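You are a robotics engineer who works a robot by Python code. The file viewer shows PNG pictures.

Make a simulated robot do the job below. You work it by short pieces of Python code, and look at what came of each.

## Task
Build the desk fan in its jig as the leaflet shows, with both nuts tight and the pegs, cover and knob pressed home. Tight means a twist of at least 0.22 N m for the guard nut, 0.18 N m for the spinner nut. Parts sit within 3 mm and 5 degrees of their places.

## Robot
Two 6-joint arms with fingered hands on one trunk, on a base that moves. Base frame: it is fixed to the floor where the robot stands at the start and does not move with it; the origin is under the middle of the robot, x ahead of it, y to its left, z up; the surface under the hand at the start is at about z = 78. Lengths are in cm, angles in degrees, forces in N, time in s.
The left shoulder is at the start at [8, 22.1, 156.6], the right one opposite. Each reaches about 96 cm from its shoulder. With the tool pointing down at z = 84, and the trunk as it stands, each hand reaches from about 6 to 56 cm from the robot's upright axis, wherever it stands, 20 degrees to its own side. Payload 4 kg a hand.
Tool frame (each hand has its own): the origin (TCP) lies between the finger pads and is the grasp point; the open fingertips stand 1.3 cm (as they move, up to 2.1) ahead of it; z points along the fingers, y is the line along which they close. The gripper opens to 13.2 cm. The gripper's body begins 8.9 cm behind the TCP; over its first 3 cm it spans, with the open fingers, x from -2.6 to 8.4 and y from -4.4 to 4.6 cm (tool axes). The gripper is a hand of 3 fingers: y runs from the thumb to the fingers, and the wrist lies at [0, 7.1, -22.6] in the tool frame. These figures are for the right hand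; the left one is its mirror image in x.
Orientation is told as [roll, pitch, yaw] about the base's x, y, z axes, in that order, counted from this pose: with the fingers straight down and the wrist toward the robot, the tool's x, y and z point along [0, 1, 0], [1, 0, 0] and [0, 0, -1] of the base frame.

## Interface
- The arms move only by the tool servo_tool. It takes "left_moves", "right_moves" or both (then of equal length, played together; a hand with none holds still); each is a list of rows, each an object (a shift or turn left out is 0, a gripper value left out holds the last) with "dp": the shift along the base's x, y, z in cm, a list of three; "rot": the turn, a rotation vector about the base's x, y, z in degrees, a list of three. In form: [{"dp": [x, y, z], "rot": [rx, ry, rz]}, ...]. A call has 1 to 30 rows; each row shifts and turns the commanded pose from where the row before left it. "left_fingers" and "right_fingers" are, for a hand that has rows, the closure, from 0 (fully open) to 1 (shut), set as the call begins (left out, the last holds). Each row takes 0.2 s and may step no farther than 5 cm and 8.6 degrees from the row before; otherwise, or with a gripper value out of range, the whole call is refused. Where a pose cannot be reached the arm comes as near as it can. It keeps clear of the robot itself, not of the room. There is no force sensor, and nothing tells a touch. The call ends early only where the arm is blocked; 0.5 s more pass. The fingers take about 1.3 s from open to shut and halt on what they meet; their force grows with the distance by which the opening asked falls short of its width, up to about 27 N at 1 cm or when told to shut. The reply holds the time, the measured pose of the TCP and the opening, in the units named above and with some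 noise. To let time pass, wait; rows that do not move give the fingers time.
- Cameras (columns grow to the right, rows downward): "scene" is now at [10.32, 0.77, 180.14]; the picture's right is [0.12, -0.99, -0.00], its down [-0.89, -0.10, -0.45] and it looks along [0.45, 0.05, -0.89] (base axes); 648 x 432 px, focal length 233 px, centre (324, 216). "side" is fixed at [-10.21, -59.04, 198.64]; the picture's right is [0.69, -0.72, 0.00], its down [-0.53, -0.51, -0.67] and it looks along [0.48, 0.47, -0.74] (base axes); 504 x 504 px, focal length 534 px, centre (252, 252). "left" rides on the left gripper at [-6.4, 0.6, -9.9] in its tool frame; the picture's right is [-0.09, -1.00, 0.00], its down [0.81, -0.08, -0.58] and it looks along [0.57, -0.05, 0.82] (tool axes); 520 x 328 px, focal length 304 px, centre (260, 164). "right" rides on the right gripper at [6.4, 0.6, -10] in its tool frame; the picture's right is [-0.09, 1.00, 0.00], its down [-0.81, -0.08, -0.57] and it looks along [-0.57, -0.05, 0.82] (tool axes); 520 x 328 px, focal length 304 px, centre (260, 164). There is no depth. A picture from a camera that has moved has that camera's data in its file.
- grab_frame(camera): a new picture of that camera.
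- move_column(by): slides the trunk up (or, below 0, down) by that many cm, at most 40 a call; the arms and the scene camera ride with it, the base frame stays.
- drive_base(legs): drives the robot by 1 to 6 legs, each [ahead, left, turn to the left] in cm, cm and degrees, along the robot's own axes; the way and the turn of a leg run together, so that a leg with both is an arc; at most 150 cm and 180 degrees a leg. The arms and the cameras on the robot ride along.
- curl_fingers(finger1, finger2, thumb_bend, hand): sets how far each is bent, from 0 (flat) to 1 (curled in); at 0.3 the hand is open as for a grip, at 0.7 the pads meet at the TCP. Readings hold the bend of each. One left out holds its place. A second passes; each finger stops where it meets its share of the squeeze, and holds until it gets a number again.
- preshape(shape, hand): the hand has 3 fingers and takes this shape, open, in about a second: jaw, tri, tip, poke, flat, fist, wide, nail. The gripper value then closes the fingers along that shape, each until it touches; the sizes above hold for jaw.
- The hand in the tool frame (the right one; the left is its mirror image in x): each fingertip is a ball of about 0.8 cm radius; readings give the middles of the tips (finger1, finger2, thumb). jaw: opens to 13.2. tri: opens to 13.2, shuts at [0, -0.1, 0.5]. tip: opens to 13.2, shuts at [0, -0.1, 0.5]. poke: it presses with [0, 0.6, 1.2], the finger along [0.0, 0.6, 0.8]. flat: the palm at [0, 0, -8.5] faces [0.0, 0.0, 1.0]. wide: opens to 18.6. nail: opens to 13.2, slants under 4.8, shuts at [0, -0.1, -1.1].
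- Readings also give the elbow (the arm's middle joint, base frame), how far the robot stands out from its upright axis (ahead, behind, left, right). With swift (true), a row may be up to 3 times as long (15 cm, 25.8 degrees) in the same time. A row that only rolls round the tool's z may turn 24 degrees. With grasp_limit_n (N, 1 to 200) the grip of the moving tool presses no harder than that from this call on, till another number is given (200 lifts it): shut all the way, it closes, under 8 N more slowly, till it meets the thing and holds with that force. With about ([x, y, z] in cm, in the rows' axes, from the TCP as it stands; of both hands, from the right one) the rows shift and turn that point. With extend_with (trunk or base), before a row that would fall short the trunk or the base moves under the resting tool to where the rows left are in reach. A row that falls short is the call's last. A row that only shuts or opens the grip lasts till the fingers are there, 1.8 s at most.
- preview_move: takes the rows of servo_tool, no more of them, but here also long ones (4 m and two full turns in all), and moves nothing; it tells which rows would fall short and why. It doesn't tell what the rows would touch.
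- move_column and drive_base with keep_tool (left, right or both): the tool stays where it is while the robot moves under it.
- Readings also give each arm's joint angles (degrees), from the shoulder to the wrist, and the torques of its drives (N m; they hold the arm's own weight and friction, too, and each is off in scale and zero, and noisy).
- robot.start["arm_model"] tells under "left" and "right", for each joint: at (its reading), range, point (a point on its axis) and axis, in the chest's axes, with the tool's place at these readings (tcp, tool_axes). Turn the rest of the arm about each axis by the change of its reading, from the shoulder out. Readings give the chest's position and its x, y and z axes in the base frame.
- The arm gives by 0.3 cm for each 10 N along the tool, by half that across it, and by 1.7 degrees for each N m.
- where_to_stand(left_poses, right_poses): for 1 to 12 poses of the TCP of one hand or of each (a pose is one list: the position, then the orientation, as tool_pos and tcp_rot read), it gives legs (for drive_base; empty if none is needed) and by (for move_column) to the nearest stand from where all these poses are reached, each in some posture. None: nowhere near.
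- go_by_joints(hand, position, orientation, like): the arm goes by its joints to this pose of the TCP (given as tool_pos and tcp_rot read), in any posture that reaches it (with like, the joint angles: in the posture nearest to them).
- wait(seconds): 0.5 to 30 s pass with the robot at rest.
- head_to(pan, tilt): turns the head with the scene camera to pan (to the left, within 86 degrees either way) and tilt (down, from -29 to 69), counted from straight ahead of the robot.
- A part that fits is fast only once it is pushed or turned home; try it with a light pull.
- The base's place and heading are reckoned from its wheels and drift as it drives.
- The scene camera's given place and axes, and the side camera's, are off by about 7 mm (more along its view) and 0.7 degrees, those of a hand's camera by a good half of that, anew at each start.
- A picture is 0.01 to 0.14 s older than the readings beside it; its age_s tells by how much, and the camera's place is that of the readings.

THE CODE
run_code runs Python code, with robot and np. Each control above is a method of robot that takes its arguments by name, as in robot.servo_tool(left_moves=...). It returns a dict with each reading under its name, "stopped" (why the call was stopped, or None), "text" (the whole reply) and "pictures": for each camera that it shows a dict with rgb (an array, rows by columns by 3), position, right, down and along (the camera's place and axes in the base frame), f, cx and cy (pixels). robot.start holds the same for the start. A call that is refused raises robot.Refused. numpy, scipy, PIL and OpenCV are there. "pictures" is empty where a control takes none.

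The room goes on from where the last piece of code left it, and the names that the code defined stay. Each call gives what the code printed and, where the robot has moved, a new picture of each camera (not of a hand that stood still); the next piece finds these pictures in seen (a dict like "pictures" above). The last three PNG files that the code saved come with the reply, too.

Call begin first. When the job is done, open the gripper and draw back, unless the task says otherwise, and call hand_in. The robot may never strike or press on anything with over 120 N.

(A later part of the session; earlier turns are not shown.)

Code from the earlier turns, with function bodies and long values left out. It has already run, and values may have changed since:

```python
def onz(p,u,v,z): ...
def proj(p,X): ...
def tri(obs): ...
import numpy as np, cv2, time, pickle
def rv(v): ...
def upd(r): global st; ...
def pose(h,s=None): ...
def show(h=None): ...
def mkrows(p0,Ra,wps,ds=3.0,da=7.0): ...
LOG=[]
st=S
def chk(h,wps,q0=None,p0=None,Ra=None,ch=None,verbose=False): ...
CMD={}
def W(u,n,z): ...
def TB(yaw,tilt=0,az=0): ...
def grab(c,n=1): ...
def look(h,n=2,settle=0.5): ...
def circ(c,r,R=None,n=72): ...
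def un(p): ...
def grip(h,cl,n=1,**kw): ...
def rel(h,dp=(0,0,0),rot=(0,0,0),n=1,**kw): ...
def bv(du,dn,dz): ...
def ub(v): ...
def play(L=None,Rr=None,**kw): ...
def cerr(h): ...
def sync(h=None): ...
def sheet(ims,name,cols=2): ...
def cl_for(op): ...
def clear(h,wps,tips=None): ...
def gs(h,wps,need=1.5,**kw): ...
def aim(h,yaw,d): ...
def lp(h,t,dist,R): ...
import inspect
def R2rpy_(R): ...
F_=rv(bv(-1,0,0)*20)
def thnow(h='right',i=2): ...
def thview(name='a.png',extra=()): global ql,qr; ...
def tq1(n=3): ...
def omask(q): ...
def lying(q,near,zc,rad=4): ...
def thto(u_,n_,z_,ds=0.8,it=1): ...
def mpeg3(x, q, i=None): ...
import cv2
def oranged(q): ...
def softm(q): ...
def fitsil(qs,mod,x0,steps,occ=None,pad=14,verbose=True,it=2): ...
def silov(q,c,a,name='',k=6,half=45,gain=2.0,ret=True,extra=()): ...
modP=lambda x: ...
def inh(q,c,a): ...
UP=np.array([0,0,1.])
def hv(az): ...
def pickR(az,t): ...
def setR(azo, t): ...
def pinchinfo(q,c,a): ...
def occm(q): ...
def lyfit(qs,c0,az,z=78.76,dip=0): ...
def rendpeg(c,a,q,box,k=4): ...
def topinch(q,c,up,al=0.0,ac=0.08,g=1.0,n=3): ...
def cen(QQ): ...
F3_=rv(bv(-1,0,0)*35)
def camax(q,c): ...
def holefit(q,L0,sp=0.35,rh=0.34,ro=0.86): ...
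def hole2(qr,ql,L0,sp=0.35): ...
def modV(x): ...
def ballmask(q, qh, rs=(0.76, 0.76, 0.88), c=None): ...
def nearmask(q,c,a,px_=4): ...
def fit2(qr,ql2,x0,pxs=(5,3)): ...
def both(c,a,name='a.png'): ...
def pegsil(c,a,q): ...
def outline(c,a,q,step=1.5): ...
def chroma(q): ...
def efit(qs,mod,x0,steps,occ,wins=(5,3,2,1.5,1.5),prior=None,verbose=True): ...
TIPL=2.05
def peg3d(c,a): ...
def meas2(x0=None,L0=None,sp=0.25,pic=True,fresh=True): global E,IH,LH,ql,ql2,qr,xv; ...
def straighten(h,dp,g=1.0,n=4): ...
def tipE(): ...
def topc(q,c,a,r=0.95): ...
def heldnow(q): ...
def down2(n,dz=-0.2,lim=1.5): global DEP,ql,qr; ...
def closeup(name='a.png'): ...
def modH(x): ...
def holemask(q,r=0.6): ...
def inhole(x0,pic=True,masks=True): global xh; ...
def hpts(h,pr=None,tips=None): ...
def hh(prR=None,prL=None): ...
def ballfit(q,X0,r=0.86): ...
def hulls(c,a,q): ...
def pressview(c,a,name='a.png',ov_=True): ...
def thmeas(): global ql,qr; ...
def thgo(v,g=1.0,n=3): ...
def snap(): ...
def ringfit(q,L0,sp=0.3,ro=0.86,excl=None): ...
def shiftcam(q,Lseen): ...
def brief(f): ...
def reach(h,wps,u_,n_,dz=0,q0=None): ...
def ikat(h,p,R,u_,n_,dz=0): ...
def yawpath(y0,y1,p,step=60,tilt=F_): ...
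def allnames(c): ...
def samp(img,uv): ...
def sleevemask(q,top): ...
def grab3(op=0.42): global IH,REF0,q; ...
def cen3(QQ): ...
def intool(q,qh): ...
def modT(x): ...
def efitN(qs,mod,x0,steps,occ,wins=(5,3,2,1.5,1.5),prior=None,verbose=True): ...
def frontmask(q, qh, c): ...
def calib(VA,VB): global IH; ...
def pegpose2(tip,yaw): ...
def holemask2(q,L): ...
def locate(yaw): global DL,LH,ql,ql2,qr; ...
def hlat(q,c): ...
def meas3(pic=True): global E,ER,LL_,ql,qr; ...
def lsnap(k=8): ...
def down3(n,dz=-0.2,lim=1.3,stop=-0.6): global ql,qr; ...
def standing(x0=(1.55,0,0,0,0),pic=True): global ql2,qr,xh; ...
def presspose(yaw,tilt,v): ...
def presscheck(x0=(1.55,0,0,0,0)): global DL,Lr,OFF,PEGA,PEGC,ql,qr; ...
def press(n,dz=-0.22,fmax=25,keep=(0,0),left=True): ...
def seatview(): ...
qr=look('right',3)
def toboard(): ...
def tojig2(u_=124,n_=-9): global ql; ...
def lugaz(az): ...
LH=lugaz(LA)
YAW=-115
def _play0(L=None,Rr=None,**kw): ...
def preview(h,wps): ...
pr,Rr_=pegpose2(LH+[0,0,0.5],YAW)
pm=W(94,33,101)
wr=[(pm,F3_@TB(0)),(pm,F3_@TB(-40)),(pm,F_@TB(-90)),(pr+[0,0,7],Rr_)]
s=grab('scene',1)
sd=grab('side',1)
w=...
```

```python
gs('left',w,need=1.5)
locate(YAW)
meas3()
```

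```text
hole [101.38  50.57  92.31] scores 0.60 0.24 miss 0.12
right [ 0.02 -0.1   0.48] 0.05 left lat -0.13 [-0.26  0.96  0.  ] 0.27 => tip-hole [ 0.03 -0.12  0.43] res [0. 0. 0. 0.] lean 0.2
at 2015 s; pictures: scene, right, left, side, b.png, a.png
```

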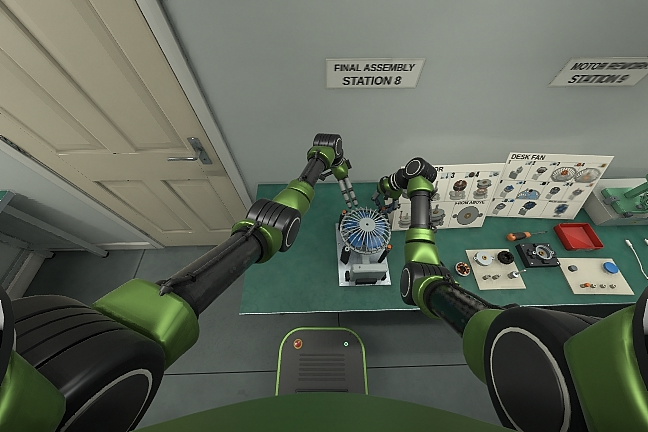

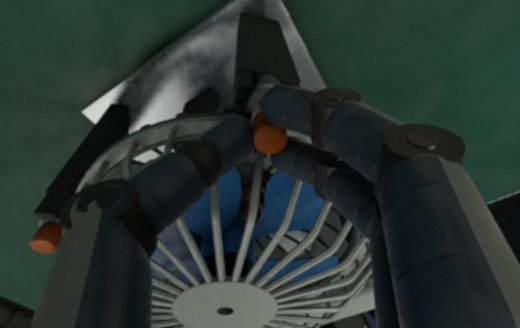

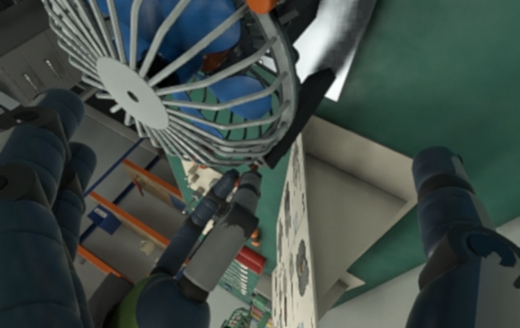

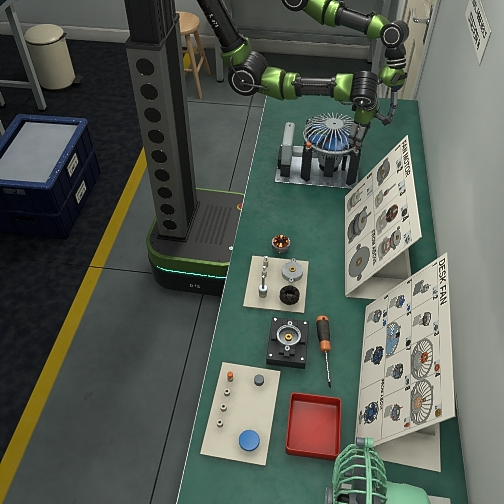

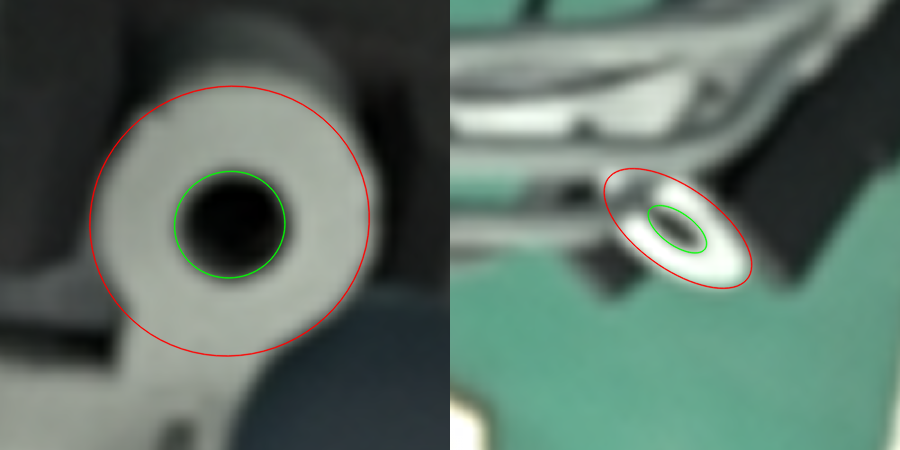

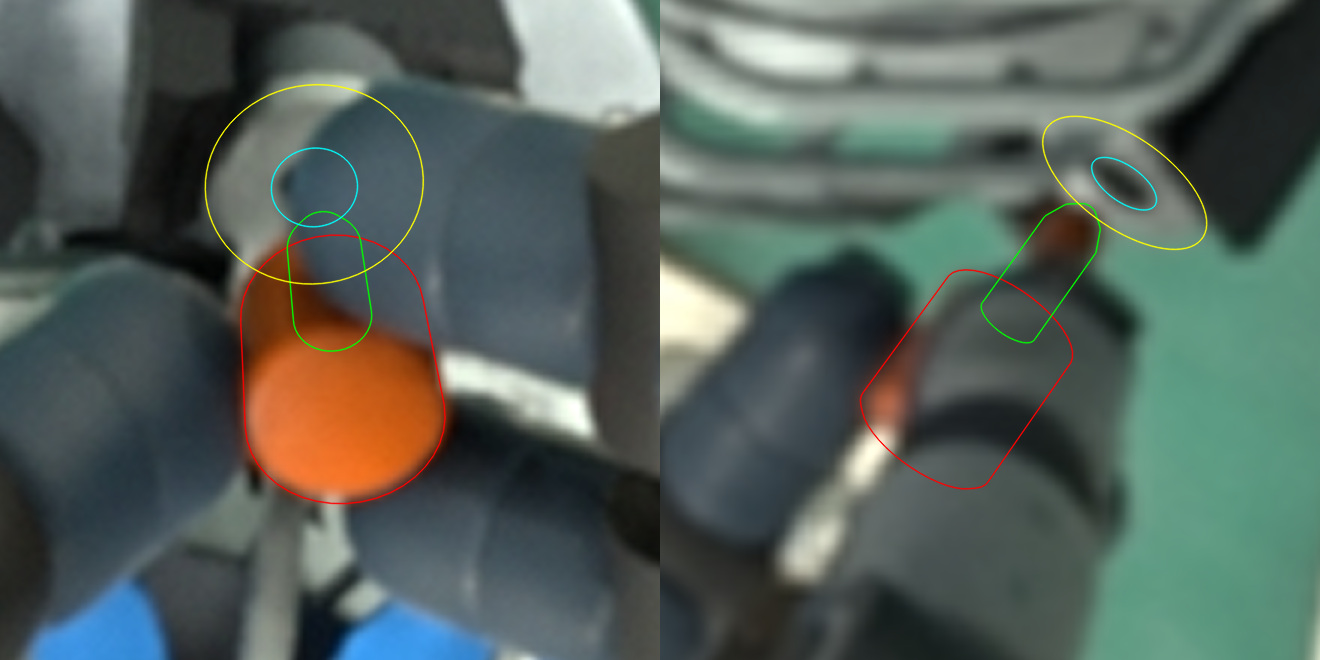

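```python
import inspect
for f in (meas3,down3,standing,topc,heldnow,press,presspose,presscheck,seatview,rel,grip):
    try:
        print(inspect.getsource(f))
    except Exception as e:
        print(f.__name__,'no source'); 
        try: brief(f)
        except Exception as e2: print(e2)
```

```text
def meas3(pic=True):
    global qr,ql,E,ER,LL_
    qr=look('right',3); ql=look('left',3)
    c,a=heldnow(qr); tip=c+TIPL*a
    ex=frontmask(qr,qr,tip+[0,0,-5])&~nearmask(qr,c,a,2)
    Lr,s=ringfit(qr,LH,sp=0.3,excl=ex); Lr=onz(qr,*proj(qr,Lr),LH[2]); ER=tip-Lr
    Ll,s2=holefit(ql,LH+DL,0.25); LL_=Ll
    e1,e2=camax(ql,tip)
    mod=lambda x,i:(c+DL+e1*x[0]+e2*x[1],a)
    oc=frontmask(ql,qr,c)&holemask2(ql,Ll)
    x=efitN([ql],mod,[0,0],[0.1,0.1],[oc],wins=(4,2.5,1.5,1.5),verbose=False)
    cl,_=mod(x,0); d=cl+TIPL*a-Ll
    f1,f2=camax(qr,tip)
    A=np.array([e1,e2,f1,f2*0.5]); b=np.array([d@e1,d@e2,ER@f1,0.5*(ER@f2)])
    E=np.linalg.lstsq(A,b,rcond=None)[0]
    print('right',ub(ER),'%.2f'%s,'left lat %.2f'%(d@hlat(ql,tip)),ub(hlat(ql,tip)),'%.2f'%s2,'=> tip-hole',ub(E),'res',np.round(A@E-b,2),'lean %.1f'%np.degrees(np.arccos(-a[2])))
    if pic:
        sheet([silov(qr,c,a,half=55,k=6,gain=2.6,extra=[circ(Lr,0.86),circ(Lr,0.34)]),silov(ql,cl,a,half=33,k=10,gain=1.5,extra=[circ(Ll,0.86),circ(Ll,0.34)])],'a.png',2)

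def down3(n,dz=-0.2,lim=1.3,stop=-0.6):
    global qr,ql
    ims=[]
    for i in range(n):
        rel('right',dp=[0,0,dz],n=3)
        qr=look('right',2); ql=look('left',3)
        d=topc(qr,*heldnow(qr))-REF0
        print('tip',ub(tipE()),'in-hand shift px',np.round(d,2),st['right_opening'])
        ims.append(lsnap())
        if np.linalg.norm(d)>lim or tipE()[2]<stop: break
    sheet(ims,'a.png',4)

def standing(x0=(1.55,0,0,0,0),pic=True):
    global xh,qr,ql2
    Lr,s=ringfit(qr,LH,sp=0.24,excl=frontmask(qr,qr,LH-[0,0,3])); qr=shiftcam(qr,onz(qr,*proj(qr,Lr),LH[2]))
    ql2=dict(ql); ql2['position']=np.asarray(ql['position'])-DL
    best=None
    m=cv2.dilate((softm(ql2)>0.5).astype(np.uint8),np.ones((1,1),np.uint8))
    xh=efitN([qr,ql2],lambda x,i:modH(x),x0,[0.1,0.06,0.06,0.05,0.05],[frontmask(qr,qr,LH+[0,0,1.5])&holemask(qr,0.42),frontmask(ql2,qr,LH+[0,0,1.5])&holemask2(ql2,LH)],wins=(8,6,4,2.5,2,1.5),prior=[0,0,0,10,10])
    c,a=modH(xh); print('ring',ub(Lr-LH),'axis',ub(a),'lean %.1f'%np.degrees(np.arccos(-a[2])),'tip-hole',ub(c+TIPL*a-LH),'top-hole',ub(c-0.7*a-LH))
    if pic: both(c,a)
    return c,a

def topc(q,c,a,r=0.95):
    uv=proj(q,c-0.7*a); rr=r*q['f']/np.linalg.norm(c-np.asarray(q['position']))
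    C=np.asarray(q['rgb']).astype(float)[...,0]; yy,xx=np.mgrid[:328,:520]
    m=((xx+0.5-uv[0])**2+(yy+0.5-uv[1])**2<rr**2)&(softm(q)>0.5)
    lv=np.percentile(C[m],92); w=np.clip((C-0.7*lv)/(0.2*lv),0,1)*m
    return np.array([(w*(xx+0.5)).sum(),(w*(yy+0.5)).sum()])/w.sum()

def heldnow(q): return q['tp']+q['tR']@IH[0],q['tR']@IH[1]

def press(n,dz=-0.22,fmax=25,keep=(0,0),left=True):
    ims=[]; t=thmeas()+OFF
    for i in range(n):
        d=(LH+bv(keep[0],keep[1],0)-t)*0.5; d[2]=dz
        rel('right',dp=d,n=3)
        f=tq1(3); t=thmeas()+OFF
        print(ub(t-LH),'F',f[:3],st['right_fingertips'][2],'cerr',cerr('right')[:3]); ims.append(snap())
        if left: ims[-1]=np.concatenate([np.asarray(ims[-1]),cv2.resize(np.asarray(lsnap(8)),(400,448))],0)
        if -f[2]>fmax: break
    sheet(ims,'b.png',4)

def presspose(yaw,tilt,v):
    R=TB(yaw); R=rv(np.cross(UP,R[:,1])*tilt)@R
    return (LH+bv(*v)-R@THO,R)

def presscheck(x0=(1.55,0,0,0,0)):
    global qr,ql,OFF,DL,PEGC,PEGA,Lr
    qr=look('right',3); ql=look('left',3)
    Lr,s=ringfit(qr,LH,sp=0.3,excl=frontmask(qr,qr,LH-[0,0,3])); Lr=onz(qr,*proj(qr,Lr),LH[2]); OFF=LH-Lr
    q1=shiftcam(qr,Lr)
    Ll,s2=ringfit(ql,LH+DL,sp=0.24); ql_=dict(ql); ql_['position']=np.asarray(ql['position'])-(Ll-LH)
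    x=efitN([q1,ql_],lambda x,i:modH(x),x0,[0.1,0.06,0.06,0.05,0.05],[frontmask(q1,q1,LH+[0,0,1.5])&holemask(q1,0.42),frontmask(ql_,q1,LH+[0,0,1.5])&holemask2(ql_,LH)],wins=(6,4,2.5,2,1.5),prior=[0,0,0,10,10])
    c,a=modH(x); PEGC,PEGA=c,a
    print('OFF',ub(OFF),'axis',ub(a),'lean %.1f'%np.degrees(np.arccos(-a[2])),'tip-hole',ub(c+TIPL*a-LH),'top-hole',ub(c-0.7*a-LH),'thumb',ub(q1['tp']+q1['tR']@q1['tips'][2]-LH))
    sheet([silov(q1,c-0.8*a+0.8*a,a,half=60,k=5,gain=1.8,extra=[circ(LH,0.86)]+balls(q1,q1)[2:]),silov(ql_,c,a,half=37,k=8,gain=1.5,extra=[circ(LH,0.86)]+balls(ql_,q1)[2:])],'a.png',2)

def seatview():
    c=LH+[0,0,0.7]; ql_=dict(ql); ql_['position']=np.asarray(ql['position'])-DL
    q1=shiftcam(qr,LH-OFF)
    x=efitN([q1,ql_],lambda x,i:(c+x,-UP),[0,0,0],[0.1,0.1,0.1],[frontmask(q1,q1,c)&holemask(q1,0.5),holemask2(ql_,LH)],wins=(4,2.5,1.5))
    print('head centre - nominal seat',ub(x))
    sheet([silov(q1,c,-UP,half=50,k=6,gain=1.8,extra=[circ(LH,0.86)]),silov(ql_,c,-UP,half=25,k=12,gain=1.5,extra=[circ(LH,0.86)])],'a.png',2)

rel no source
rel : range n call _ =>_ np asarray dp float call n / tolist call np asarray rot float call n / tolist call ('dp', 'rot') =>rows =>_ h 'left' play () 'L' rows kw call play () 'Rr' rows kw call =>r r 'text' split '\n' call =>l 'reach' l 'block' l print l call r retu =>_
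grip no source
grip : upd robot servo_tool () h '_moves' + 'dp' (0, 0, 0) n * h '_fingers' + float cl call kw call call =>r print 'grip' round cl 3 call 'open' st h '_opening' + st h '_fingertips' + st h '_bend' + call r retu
at 2015 s; pictures: none, as the robot has not moved
```

```python
meas3(False)
REF0=topc(qr,*heldnow(qr))
rel('right',dp=np.r_[-0.7*E[:2],-0.3],n=3)
meas3()
print(topc(qr,*heldnow(qr))-REF0)
```

```text
right [ 0.02 -0.09  0.49] 0.05 left lat -0.15 [-0.26  0.96  0.  ] 0.28 => tip-hole [ 0.04 -0.14  0.46] res [0.01 0.   0.   0.01] lean 0.2
right [ 0.01 -0.03  0.26] 0.03 left lat -0.02 [-0.26  0.97  0.  ] 0.27 => tip-hole [ 0.01 -0.03  0.25] res [-0.   -0.   -0.   -0.01] lean 0.2
[-0.04 -0.04]
at 2018 s; pictures: scene, side, a.png
```

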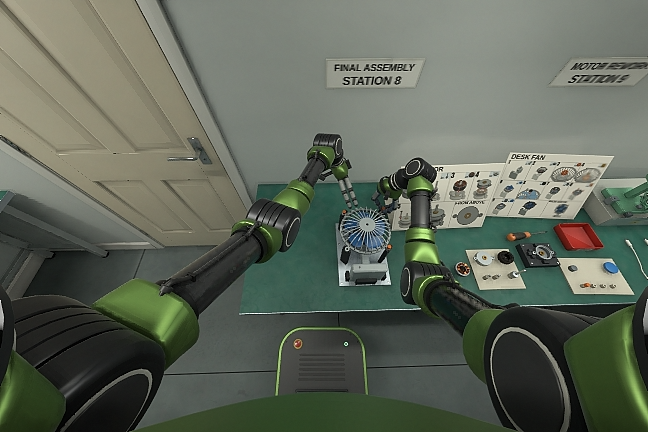

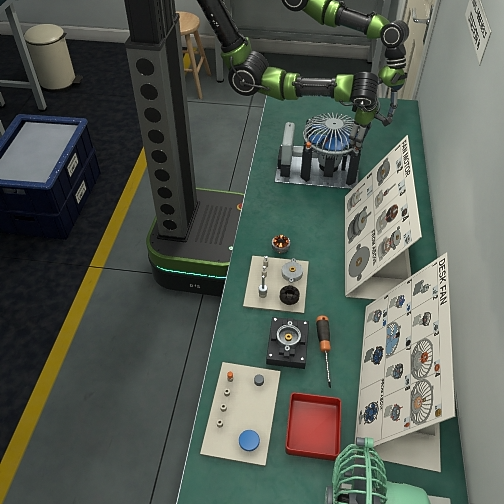

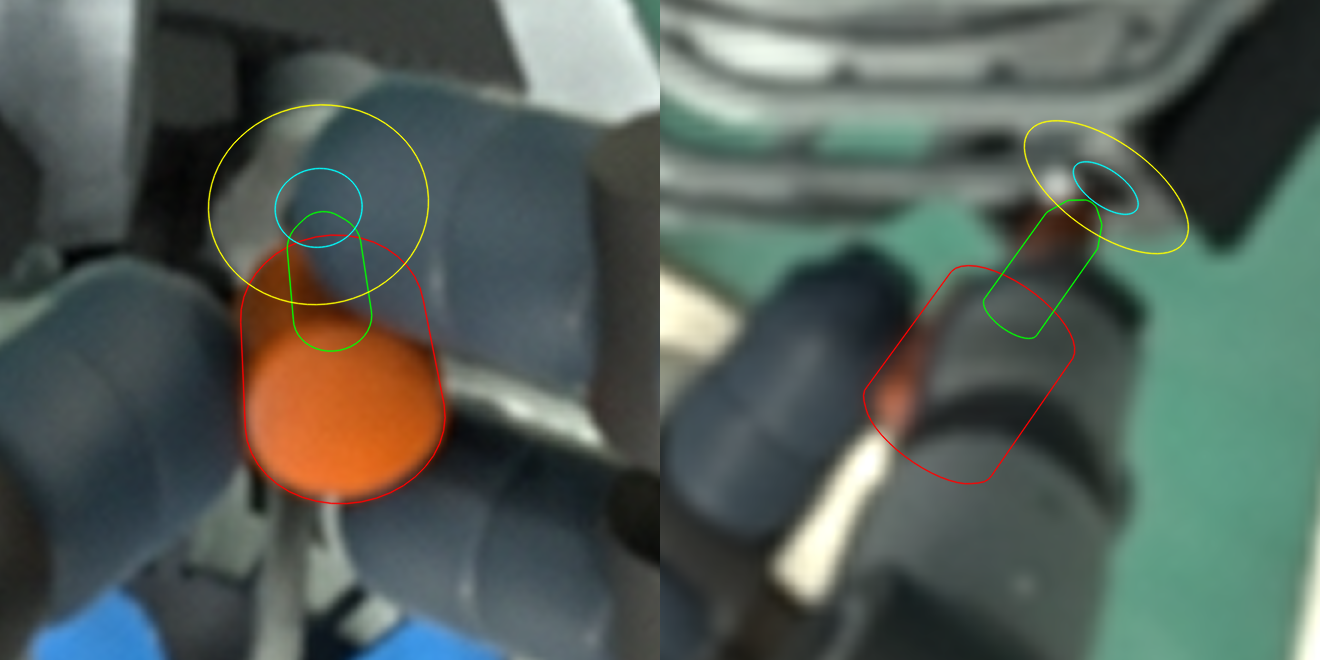

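```python
rel('right',dp=np.r_[-0.7*E[:2],-0.35],n=3)
meas3()
print(topc(qr,*heldnow(qr))-REF0, st['right_opening'])
```

```text
right [ 0.07 -0.14 -0.25] 0.02 left lat -0.12 [-0.26  0.97  0.  ] 0.14 => tip-hole [ 0.06 -0.11 -0.23] res [-0.   -0.   -0.   -0.01] lean 0.1
[-0.07  0.54] 0.57
at 2020 s; pictures: scene, right, side, a.png
```

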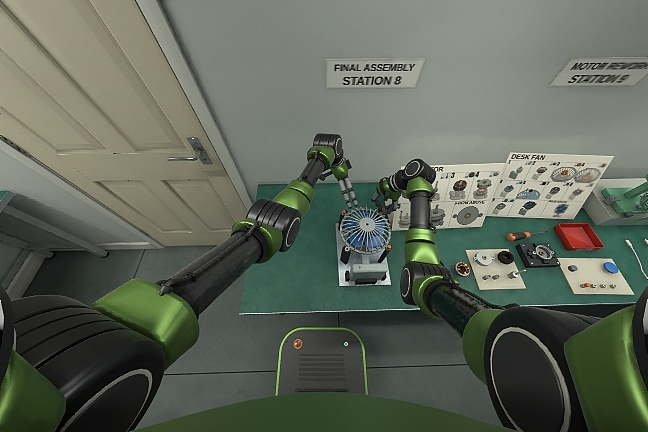

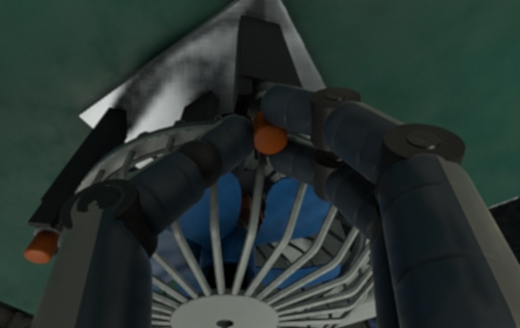

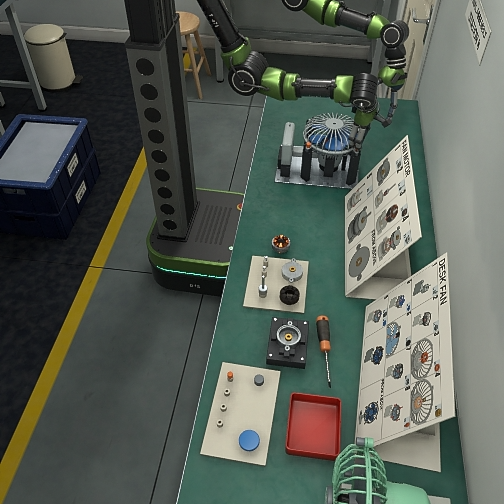

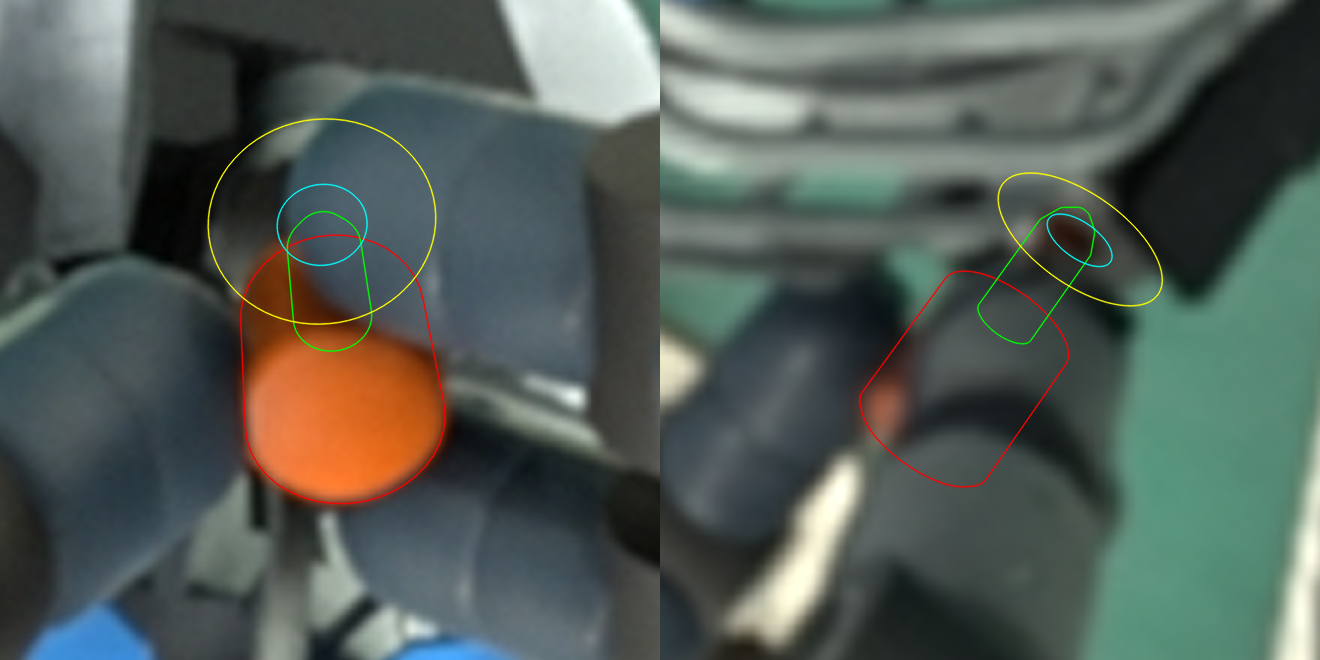

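```python
rel('right',dp=np.r_[-0.95*E[:2],0.0],n=3)
meas3()
print(topc(qr,*heldnow(qr))-REF0, st['right_opening'])
```

```text
right [ 0.09 -0.   -0.1 ] 0.02 left lat 0.04 [-0.25  0.97  0.  ] 0.18 => tip-hole [ 0.07  0.05 -0.14] res [-0.02 -0.   -0.01 -0.03] lean 0.1
[0.05 0.51] 0.57
at 2022 s; pictures: scene, side, a.png
```

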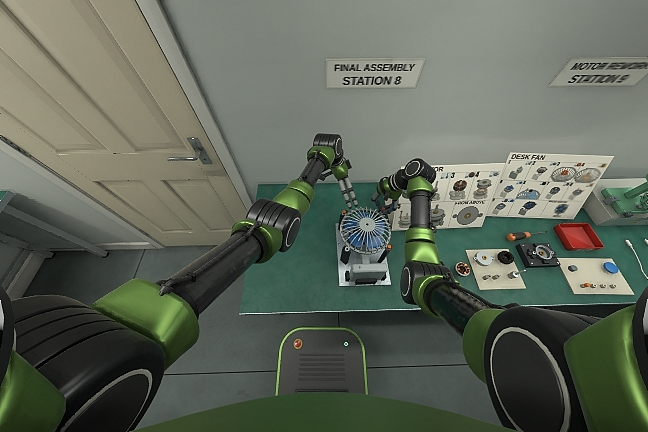

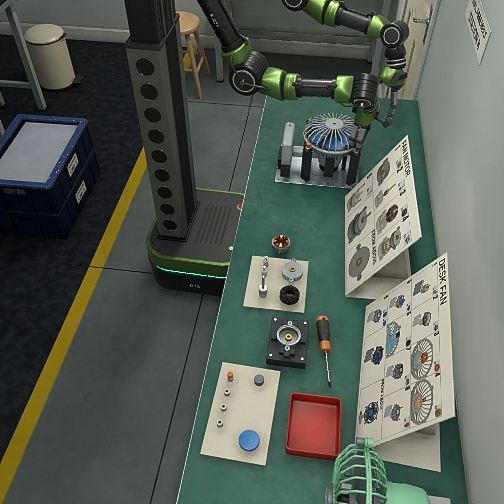

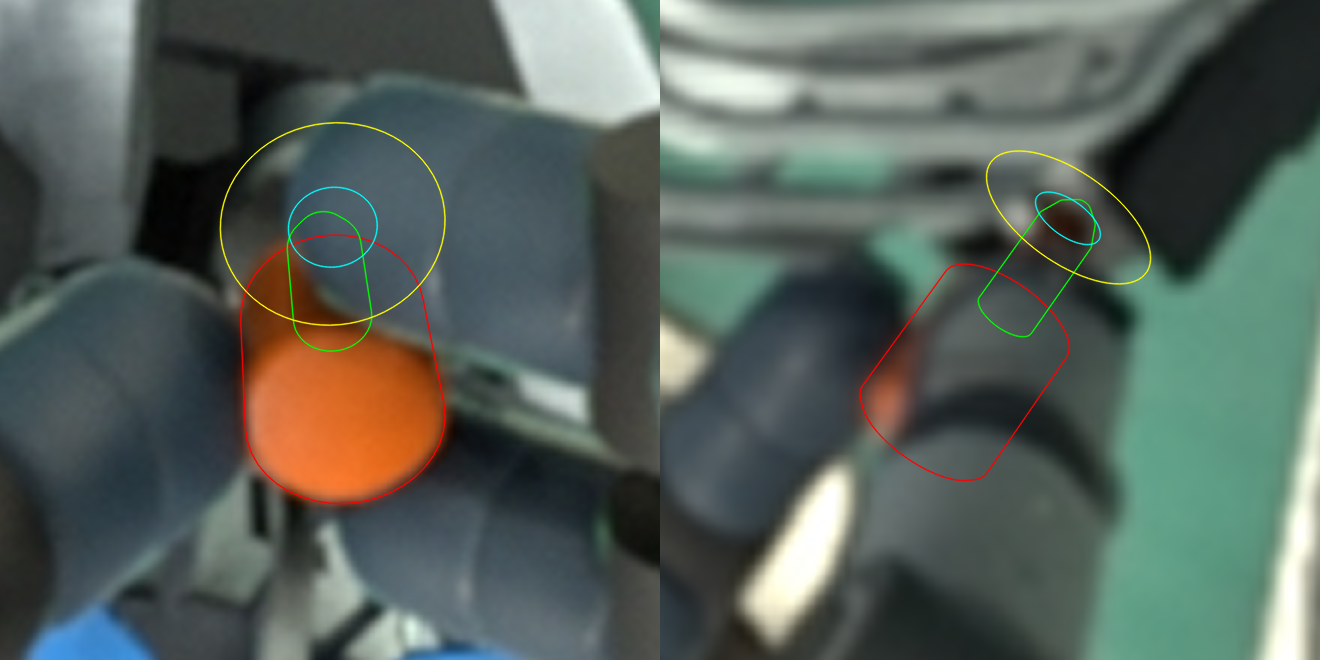

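```python
rel('right',dp=bv(-0.09,0.0,-0.15),n=3)
meas3()
print(topc(qr,*heldnow(qr))-REF0, st['right_opening'])
```

```text
right [ 0.01 -0.   -0.26] 0.02 left lat 0.14 [-0.25  0.97  0.  ] 0.08 => tip-hole [-0.02  0.07 -0.63] res [-0.07 -0.01 -0.03 -0.12] lean 0.2
[0.35 1.83] 0.45
at 2024 s; pictures: scene, side, a.png
```

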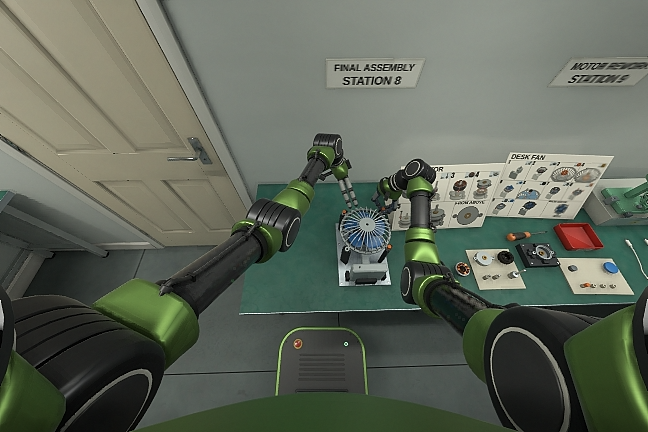

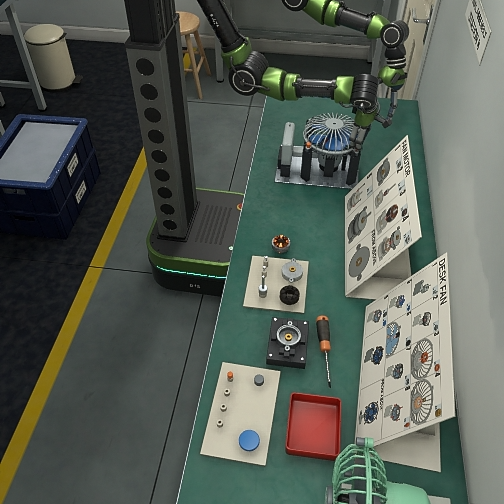

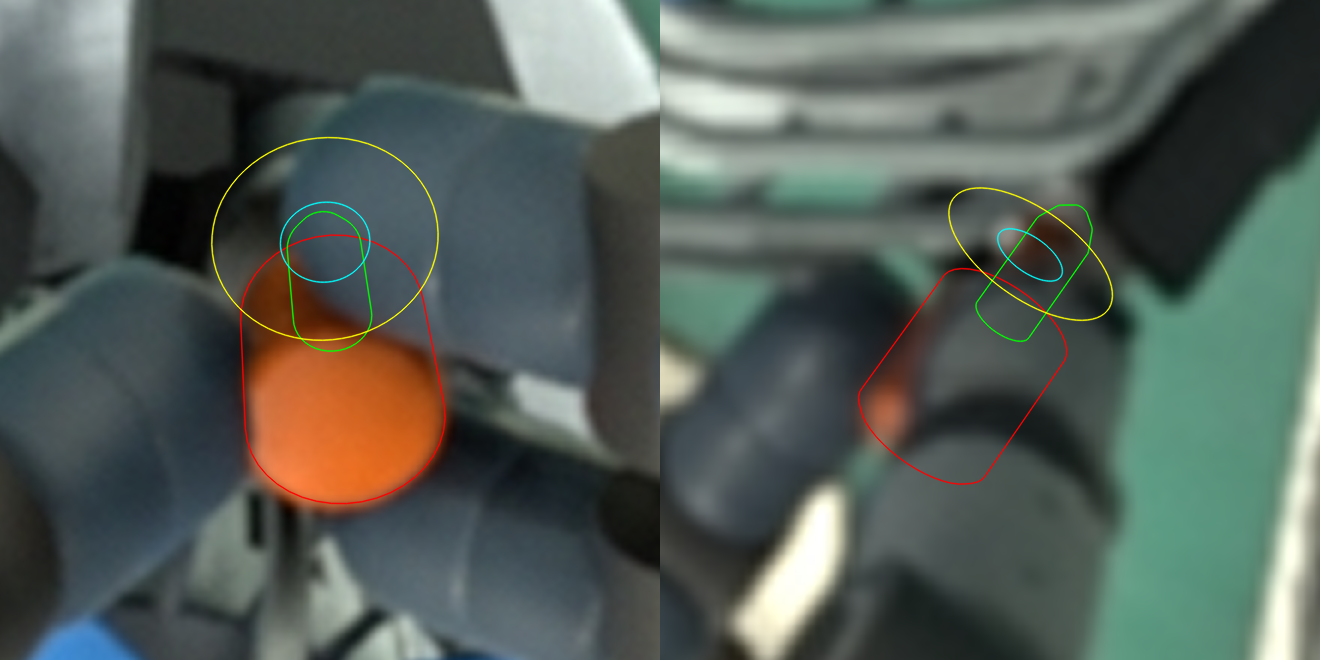

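```python
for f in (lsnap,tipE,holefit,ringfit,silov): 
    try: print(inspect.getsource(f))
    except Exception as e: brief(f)
ql=look('left',8); qr=look('right',5)
def zoom(q,P,half,k,gain=1.5,gam=1.0):
    uv=proj(q,P); im=np.asarray(q['rgb']).astype(float)
    M=np.array([[k,0,k*(half-uv[0]+0.5)],[0,k,k*(half-uv[1]+0.5)]],float)
    o=cv2.warpAffine(im,M,(2*half*k,2*half*k),flags=cv2.INTER_CUBIC)
    return np.clip(255*(np.clip(o*gain/255,0,1))**gam,0,255).astype(np.uint8)
sheet([zoom(ql,LH+DL+[0,0,0.5],22,15,1.6,0.8),zoom(qr,LH+[0,0,1],55,6,2.6)],'a.png',2)
print(ub(tipE()),cerr('right'))
```

```text
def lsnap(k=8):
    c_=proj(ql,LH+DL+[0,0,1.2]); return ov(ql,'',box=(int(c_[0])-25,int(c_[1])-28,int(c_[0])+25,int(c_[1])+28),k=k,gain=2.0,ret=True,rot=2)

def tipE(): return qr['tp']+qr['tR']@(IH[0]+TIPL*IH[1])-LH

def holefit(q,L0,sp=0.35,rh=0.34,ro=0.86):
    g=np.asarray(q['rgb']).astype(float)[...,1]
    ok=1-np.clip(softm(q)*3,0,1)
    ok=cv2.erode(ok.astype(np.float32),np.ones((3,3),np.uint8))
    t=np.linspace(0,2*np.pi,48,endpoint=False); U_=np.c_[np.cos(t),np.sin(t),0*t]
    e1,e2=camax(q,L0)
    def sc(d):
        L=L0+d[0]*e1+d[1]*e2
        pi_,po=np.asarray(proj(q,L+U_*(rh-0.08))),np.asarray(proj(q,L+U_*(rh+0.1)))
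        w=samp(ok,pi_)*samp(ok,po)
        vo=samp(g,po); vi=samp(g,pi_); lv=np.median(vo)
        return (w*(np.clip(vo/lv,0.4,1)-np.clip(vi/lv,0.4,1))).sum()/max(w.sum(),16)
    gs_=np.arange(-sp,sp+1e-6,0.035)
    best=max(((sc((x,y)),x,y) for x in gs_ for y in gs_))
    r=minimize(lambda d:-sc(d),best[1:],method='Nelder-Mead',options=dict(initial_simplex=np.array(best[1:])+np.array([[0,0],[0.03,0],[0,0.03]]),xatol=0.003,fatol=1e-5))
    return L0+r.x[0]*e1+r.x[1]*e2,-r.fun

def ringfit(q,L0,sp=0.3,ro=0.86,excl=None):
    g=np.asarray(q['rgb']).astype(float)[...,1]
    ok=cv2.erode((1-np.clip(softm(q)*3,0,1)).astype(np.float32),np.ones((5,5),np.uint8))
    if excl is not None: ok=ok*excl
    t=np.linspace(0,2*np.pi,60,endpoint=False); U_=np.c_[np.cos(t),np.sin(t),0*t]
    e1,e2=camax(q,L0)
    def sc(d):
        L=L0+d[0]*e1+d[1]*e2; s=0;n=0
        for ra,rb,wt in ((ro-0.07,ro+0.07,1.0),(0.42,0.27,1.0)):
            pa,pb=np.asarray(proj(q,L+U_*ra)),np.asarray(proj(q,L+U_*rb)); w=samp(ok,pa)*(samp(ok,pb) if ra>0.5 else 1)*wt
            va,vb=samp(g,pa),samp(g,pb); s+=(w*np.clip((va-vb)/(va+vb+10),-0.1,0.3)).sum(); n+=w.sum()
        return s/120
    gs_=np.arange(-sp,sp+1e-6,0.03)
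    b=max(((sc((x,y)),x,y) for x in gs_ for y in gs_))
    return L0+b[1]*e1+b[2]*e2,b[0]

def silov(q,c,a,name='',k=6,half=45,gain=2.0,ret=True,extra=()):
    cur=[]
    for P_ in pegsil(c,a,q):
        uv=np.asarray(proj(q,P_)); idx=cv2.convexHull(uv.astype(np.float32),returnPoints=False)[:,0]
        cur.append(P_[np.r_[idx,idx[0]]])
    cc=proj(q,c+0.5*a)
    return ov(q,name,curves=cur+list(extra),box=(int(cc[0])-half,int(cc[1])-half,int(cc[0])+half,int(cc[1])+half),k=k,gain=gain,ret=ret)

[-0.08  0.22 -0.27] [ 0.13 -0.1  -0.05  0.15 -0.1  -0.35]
at 2025 s; pictures: scene, side, a.png
```

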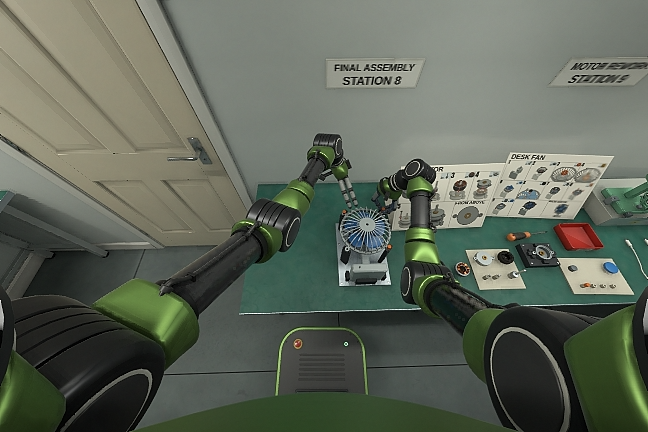

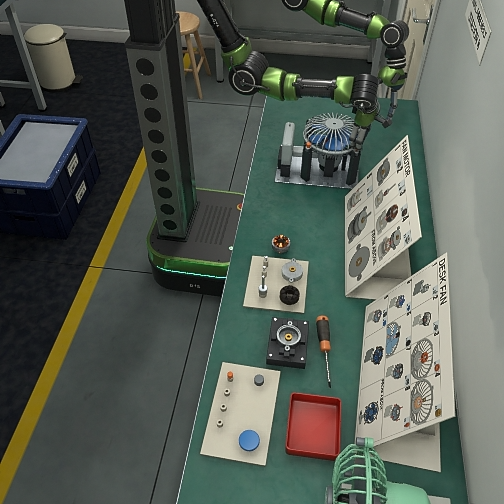

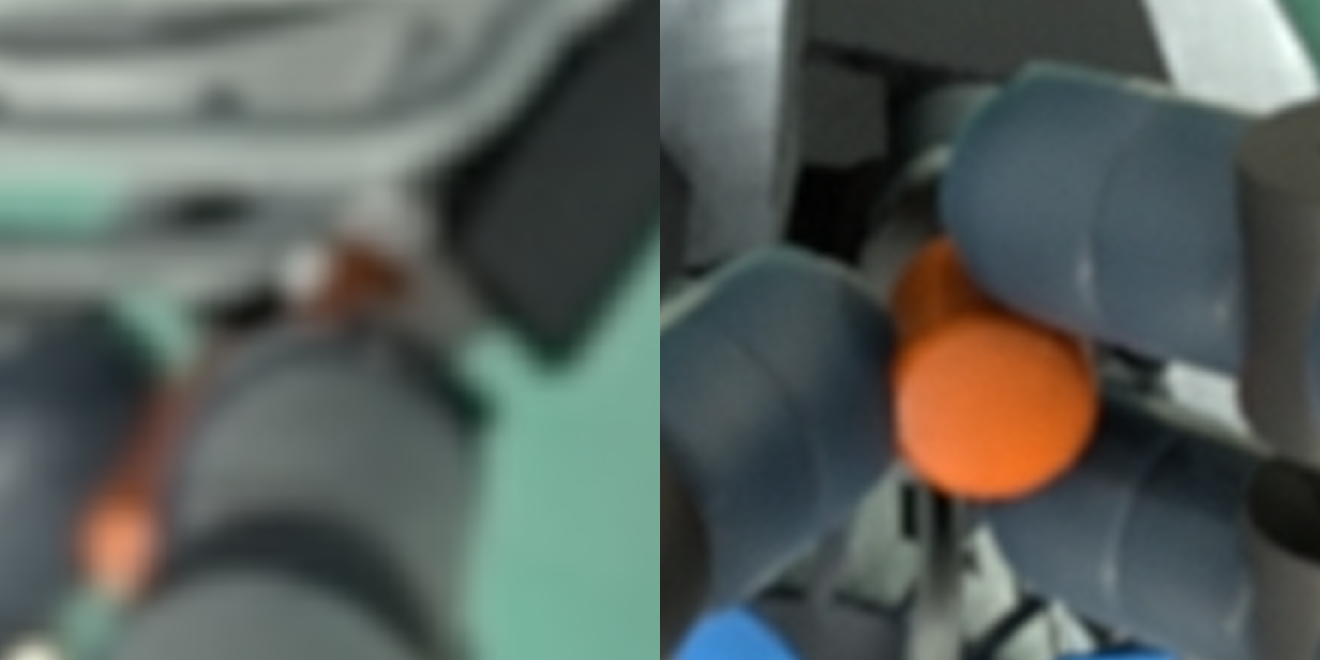

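```python
c,a=heldnow(qr)
Lr,s=ringfit(qr,LH,sp=0.3,excl=frontmask(qr,qr,c+TIPL*a+[0,0,-5])&~nearmask(qr,c,a,2)); Lr=onz(qr,*proj(qr,Lr),LH[2])
print('Lr-LH',ub(Lr-LH),s,'TIPL',TIPL,'DL',ub(DL))
L2,s2=ringfit(ql,LH+DL,sp=0.24); print('left ring',ub(L2-LH-DL),s2)
L3,s3=holefit(ql,LH+DL,0.1); print('left hole',ub(L3-LH-DL),s3)
q1=shiftcam(qr,Lr); ql_=dict(ql); ql_['position']=np.asarray(ql['position'])-DL
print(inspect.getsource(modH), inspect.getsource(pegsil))
x=efitN([q1,ql_],lambda x,i:modH(x),(2.0,0,0,0,0),[0.1,0.06,0.06,0.05,0.05],[frontmask(q1,q1,LH+[0,0,1.5])&holemask(q1,0.42),frontmask(ql_,q1,LH+[0,0,1.5])&holemask2(ql_,LH)],wins=(6,4,2.5,2,1.5),prior=[0,0,0,10,10])
c2,a2=modH(x); print(x,'axis',ub(a2),'tip-hole',ub(c2+TIPL*a2-LH))
sheet([silov(q1,c2,a2,half=55,k=6,gain=2.6,extra=[circ(LH,0.86),circ(LH,0.34)]),silov(ql_,c2,a2,half=27,k=12,gain=1.5,extra=[circ(LH,0.86),circ(LH,0.34)])],'a.png',2)
```

```text
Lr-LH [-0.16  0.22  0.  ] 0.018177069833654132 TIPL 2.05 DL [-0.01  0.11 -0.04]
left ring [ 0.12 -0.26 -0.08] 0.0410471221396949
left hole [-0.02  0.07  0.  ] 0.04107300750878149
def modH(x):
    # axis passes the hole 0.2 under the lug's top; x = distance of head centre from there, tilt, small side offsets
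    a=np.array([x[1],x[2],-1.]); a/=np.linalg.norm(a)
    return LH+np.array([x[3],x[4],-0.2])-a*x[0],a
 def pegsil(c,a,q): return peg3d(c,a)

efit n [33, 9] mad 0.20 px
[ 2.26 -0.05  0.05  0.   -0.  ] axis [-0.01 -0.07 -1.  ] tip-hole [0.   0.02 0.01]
at 2025 s; pictures: a.png
```

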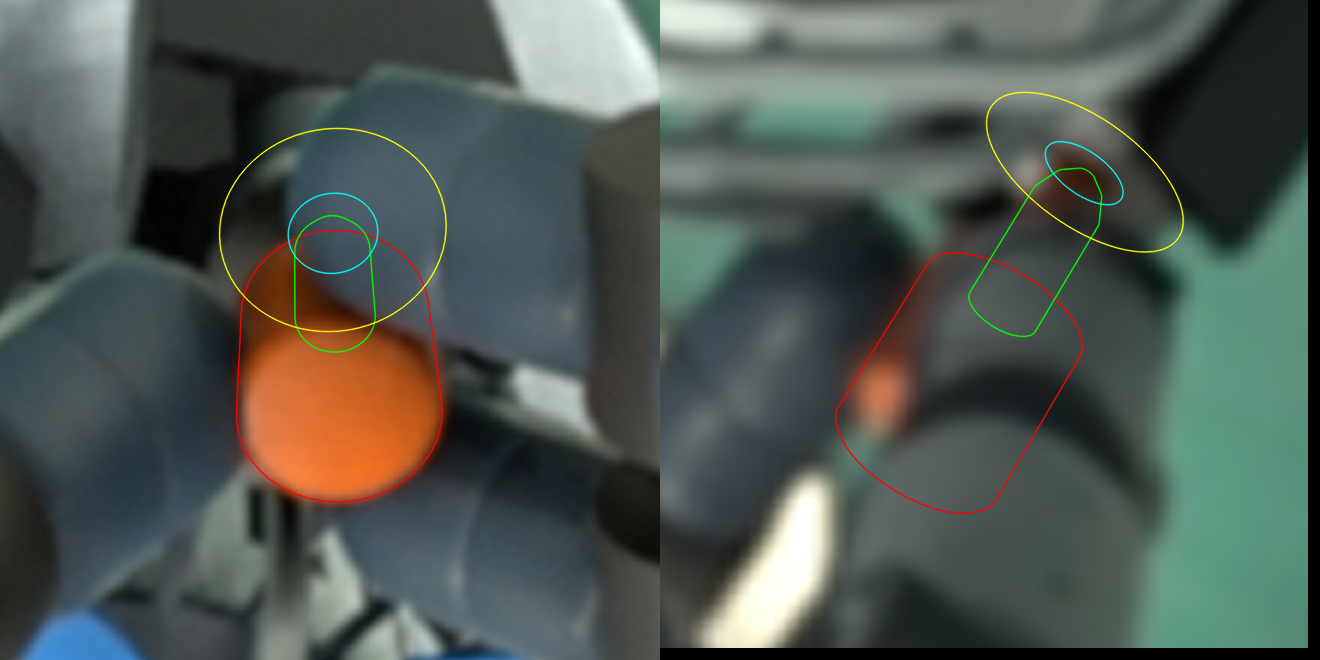

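```python
print(st['right_opening'],st['right_fingertips'],cl_for(0.9))
grip('right',cl_for(0.9),5,grasp_limit_n=20)
ql=look('left',5); qr=look('right',3)
print(topc(qr,*heldnow(qr))-REF0, ub(tipE()))
sheet([zoom(ql,LH+DL+[0,0,0.9],27,12,1.6,0.8),zoom(qr,LH+[0,0,1],55,6,2.6)],'a.png',2)
```

```text
0.5 [[1.25, 0.92, 0.52], [-1.2, 1.01, 0.52], [-0.04, -1.08, 0.43]] 0.9318181818181818
grip 0.932 open 0.84 [[1.22, 1.2, 0.46], [-1.24, 1.35, 0.54], [-0.02, -1.39, 0.47]] [0.68, 0.67, 0.68]
[-0.14  1.52] [-0.09  0.23 -0.3 ]
at 2027 s; pictures: scene, right, side, a.png
```

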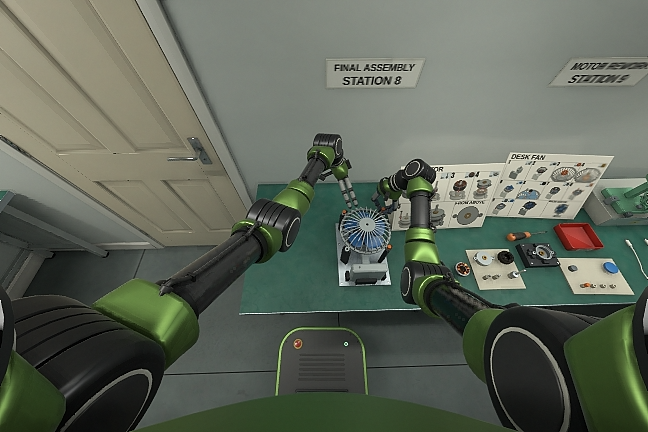

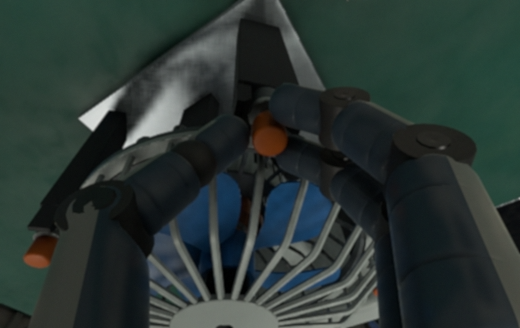

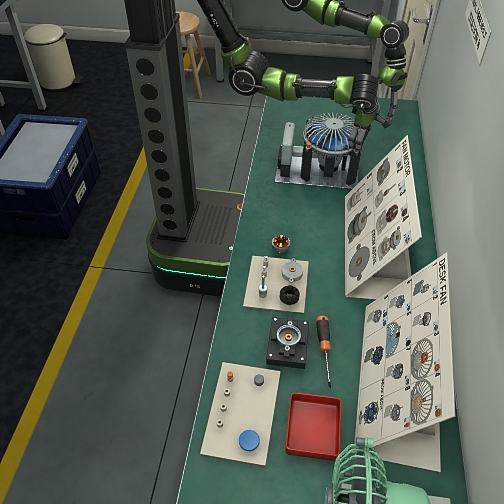

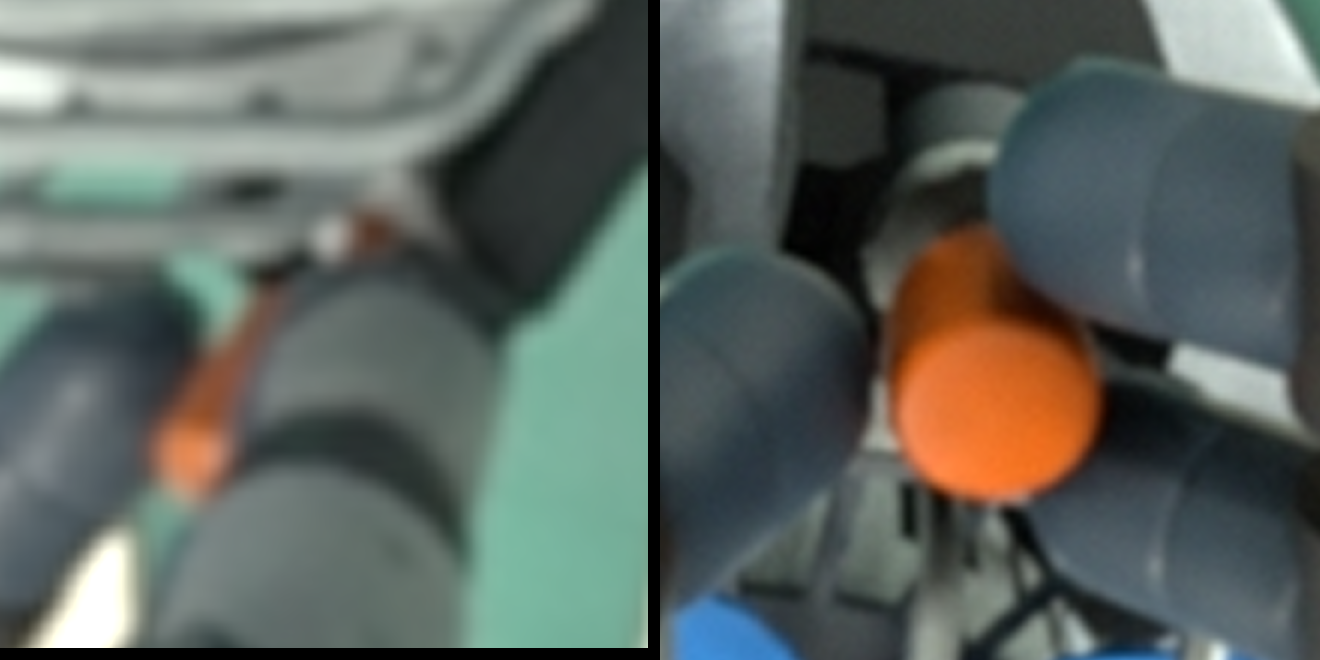

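```python
qr=look('right',6); ql=look('left',6)
Lr,s=ringfit(qr,LH+bv(-0.14,0.2,0),sp=0.2,excl=frontmask(qr,qr,LH-[0,0,5])); Lr=onz(qr,*proj(qr,Lr),LH[2]); print('Lr-LH',ub(Lr-LH),s)
q1=shiftcam(qr,Lr); ql_=dict(ql); ql_['position']=np.asarray(ql['position'])-DL
x=efitN([q1,ql_],lambda x,i:modH(x),(2.0,0,0,0,0),[0.1,0.06,0.06,0.05,0.05],[frontmask(q1,q1,LH+[0,0,1.5]),frontmask(ql_,q1,LH+[0,0,1.5])&holemask2(ql_,LH)],wins=(6,4,2.5,2,1.5),prior=[0,0,0,1,1])
c2,a2=modH(x); print(x,'axis',ub(a2),'tip-hole',ub(c2+TIPL*a2-LH))
sheet([silov(q1,c2,a2,half=41,k=8,gain=2.6,extra=[circ(LH,0.86),circ(LH,0.34)]),silov(ql_,c2,a2,half=27,k=12,gain=1.5,extra=[circ(LH,0.86),circ(LH,0.34)])],'a.png',2)
```

```text
Lr-LH [-0.09  0.5   0.  ] 0.045606507378226344
efit n [84, 8] mad 0.25 px
[ 2.47  0.02  0.04 -0.03  0.  ] axis [ 0.04 -0.02 -1.  ] tip-hole [-0.04 -0.01  0.22]
at 2028 s; pictures: scene, side, a.png
```

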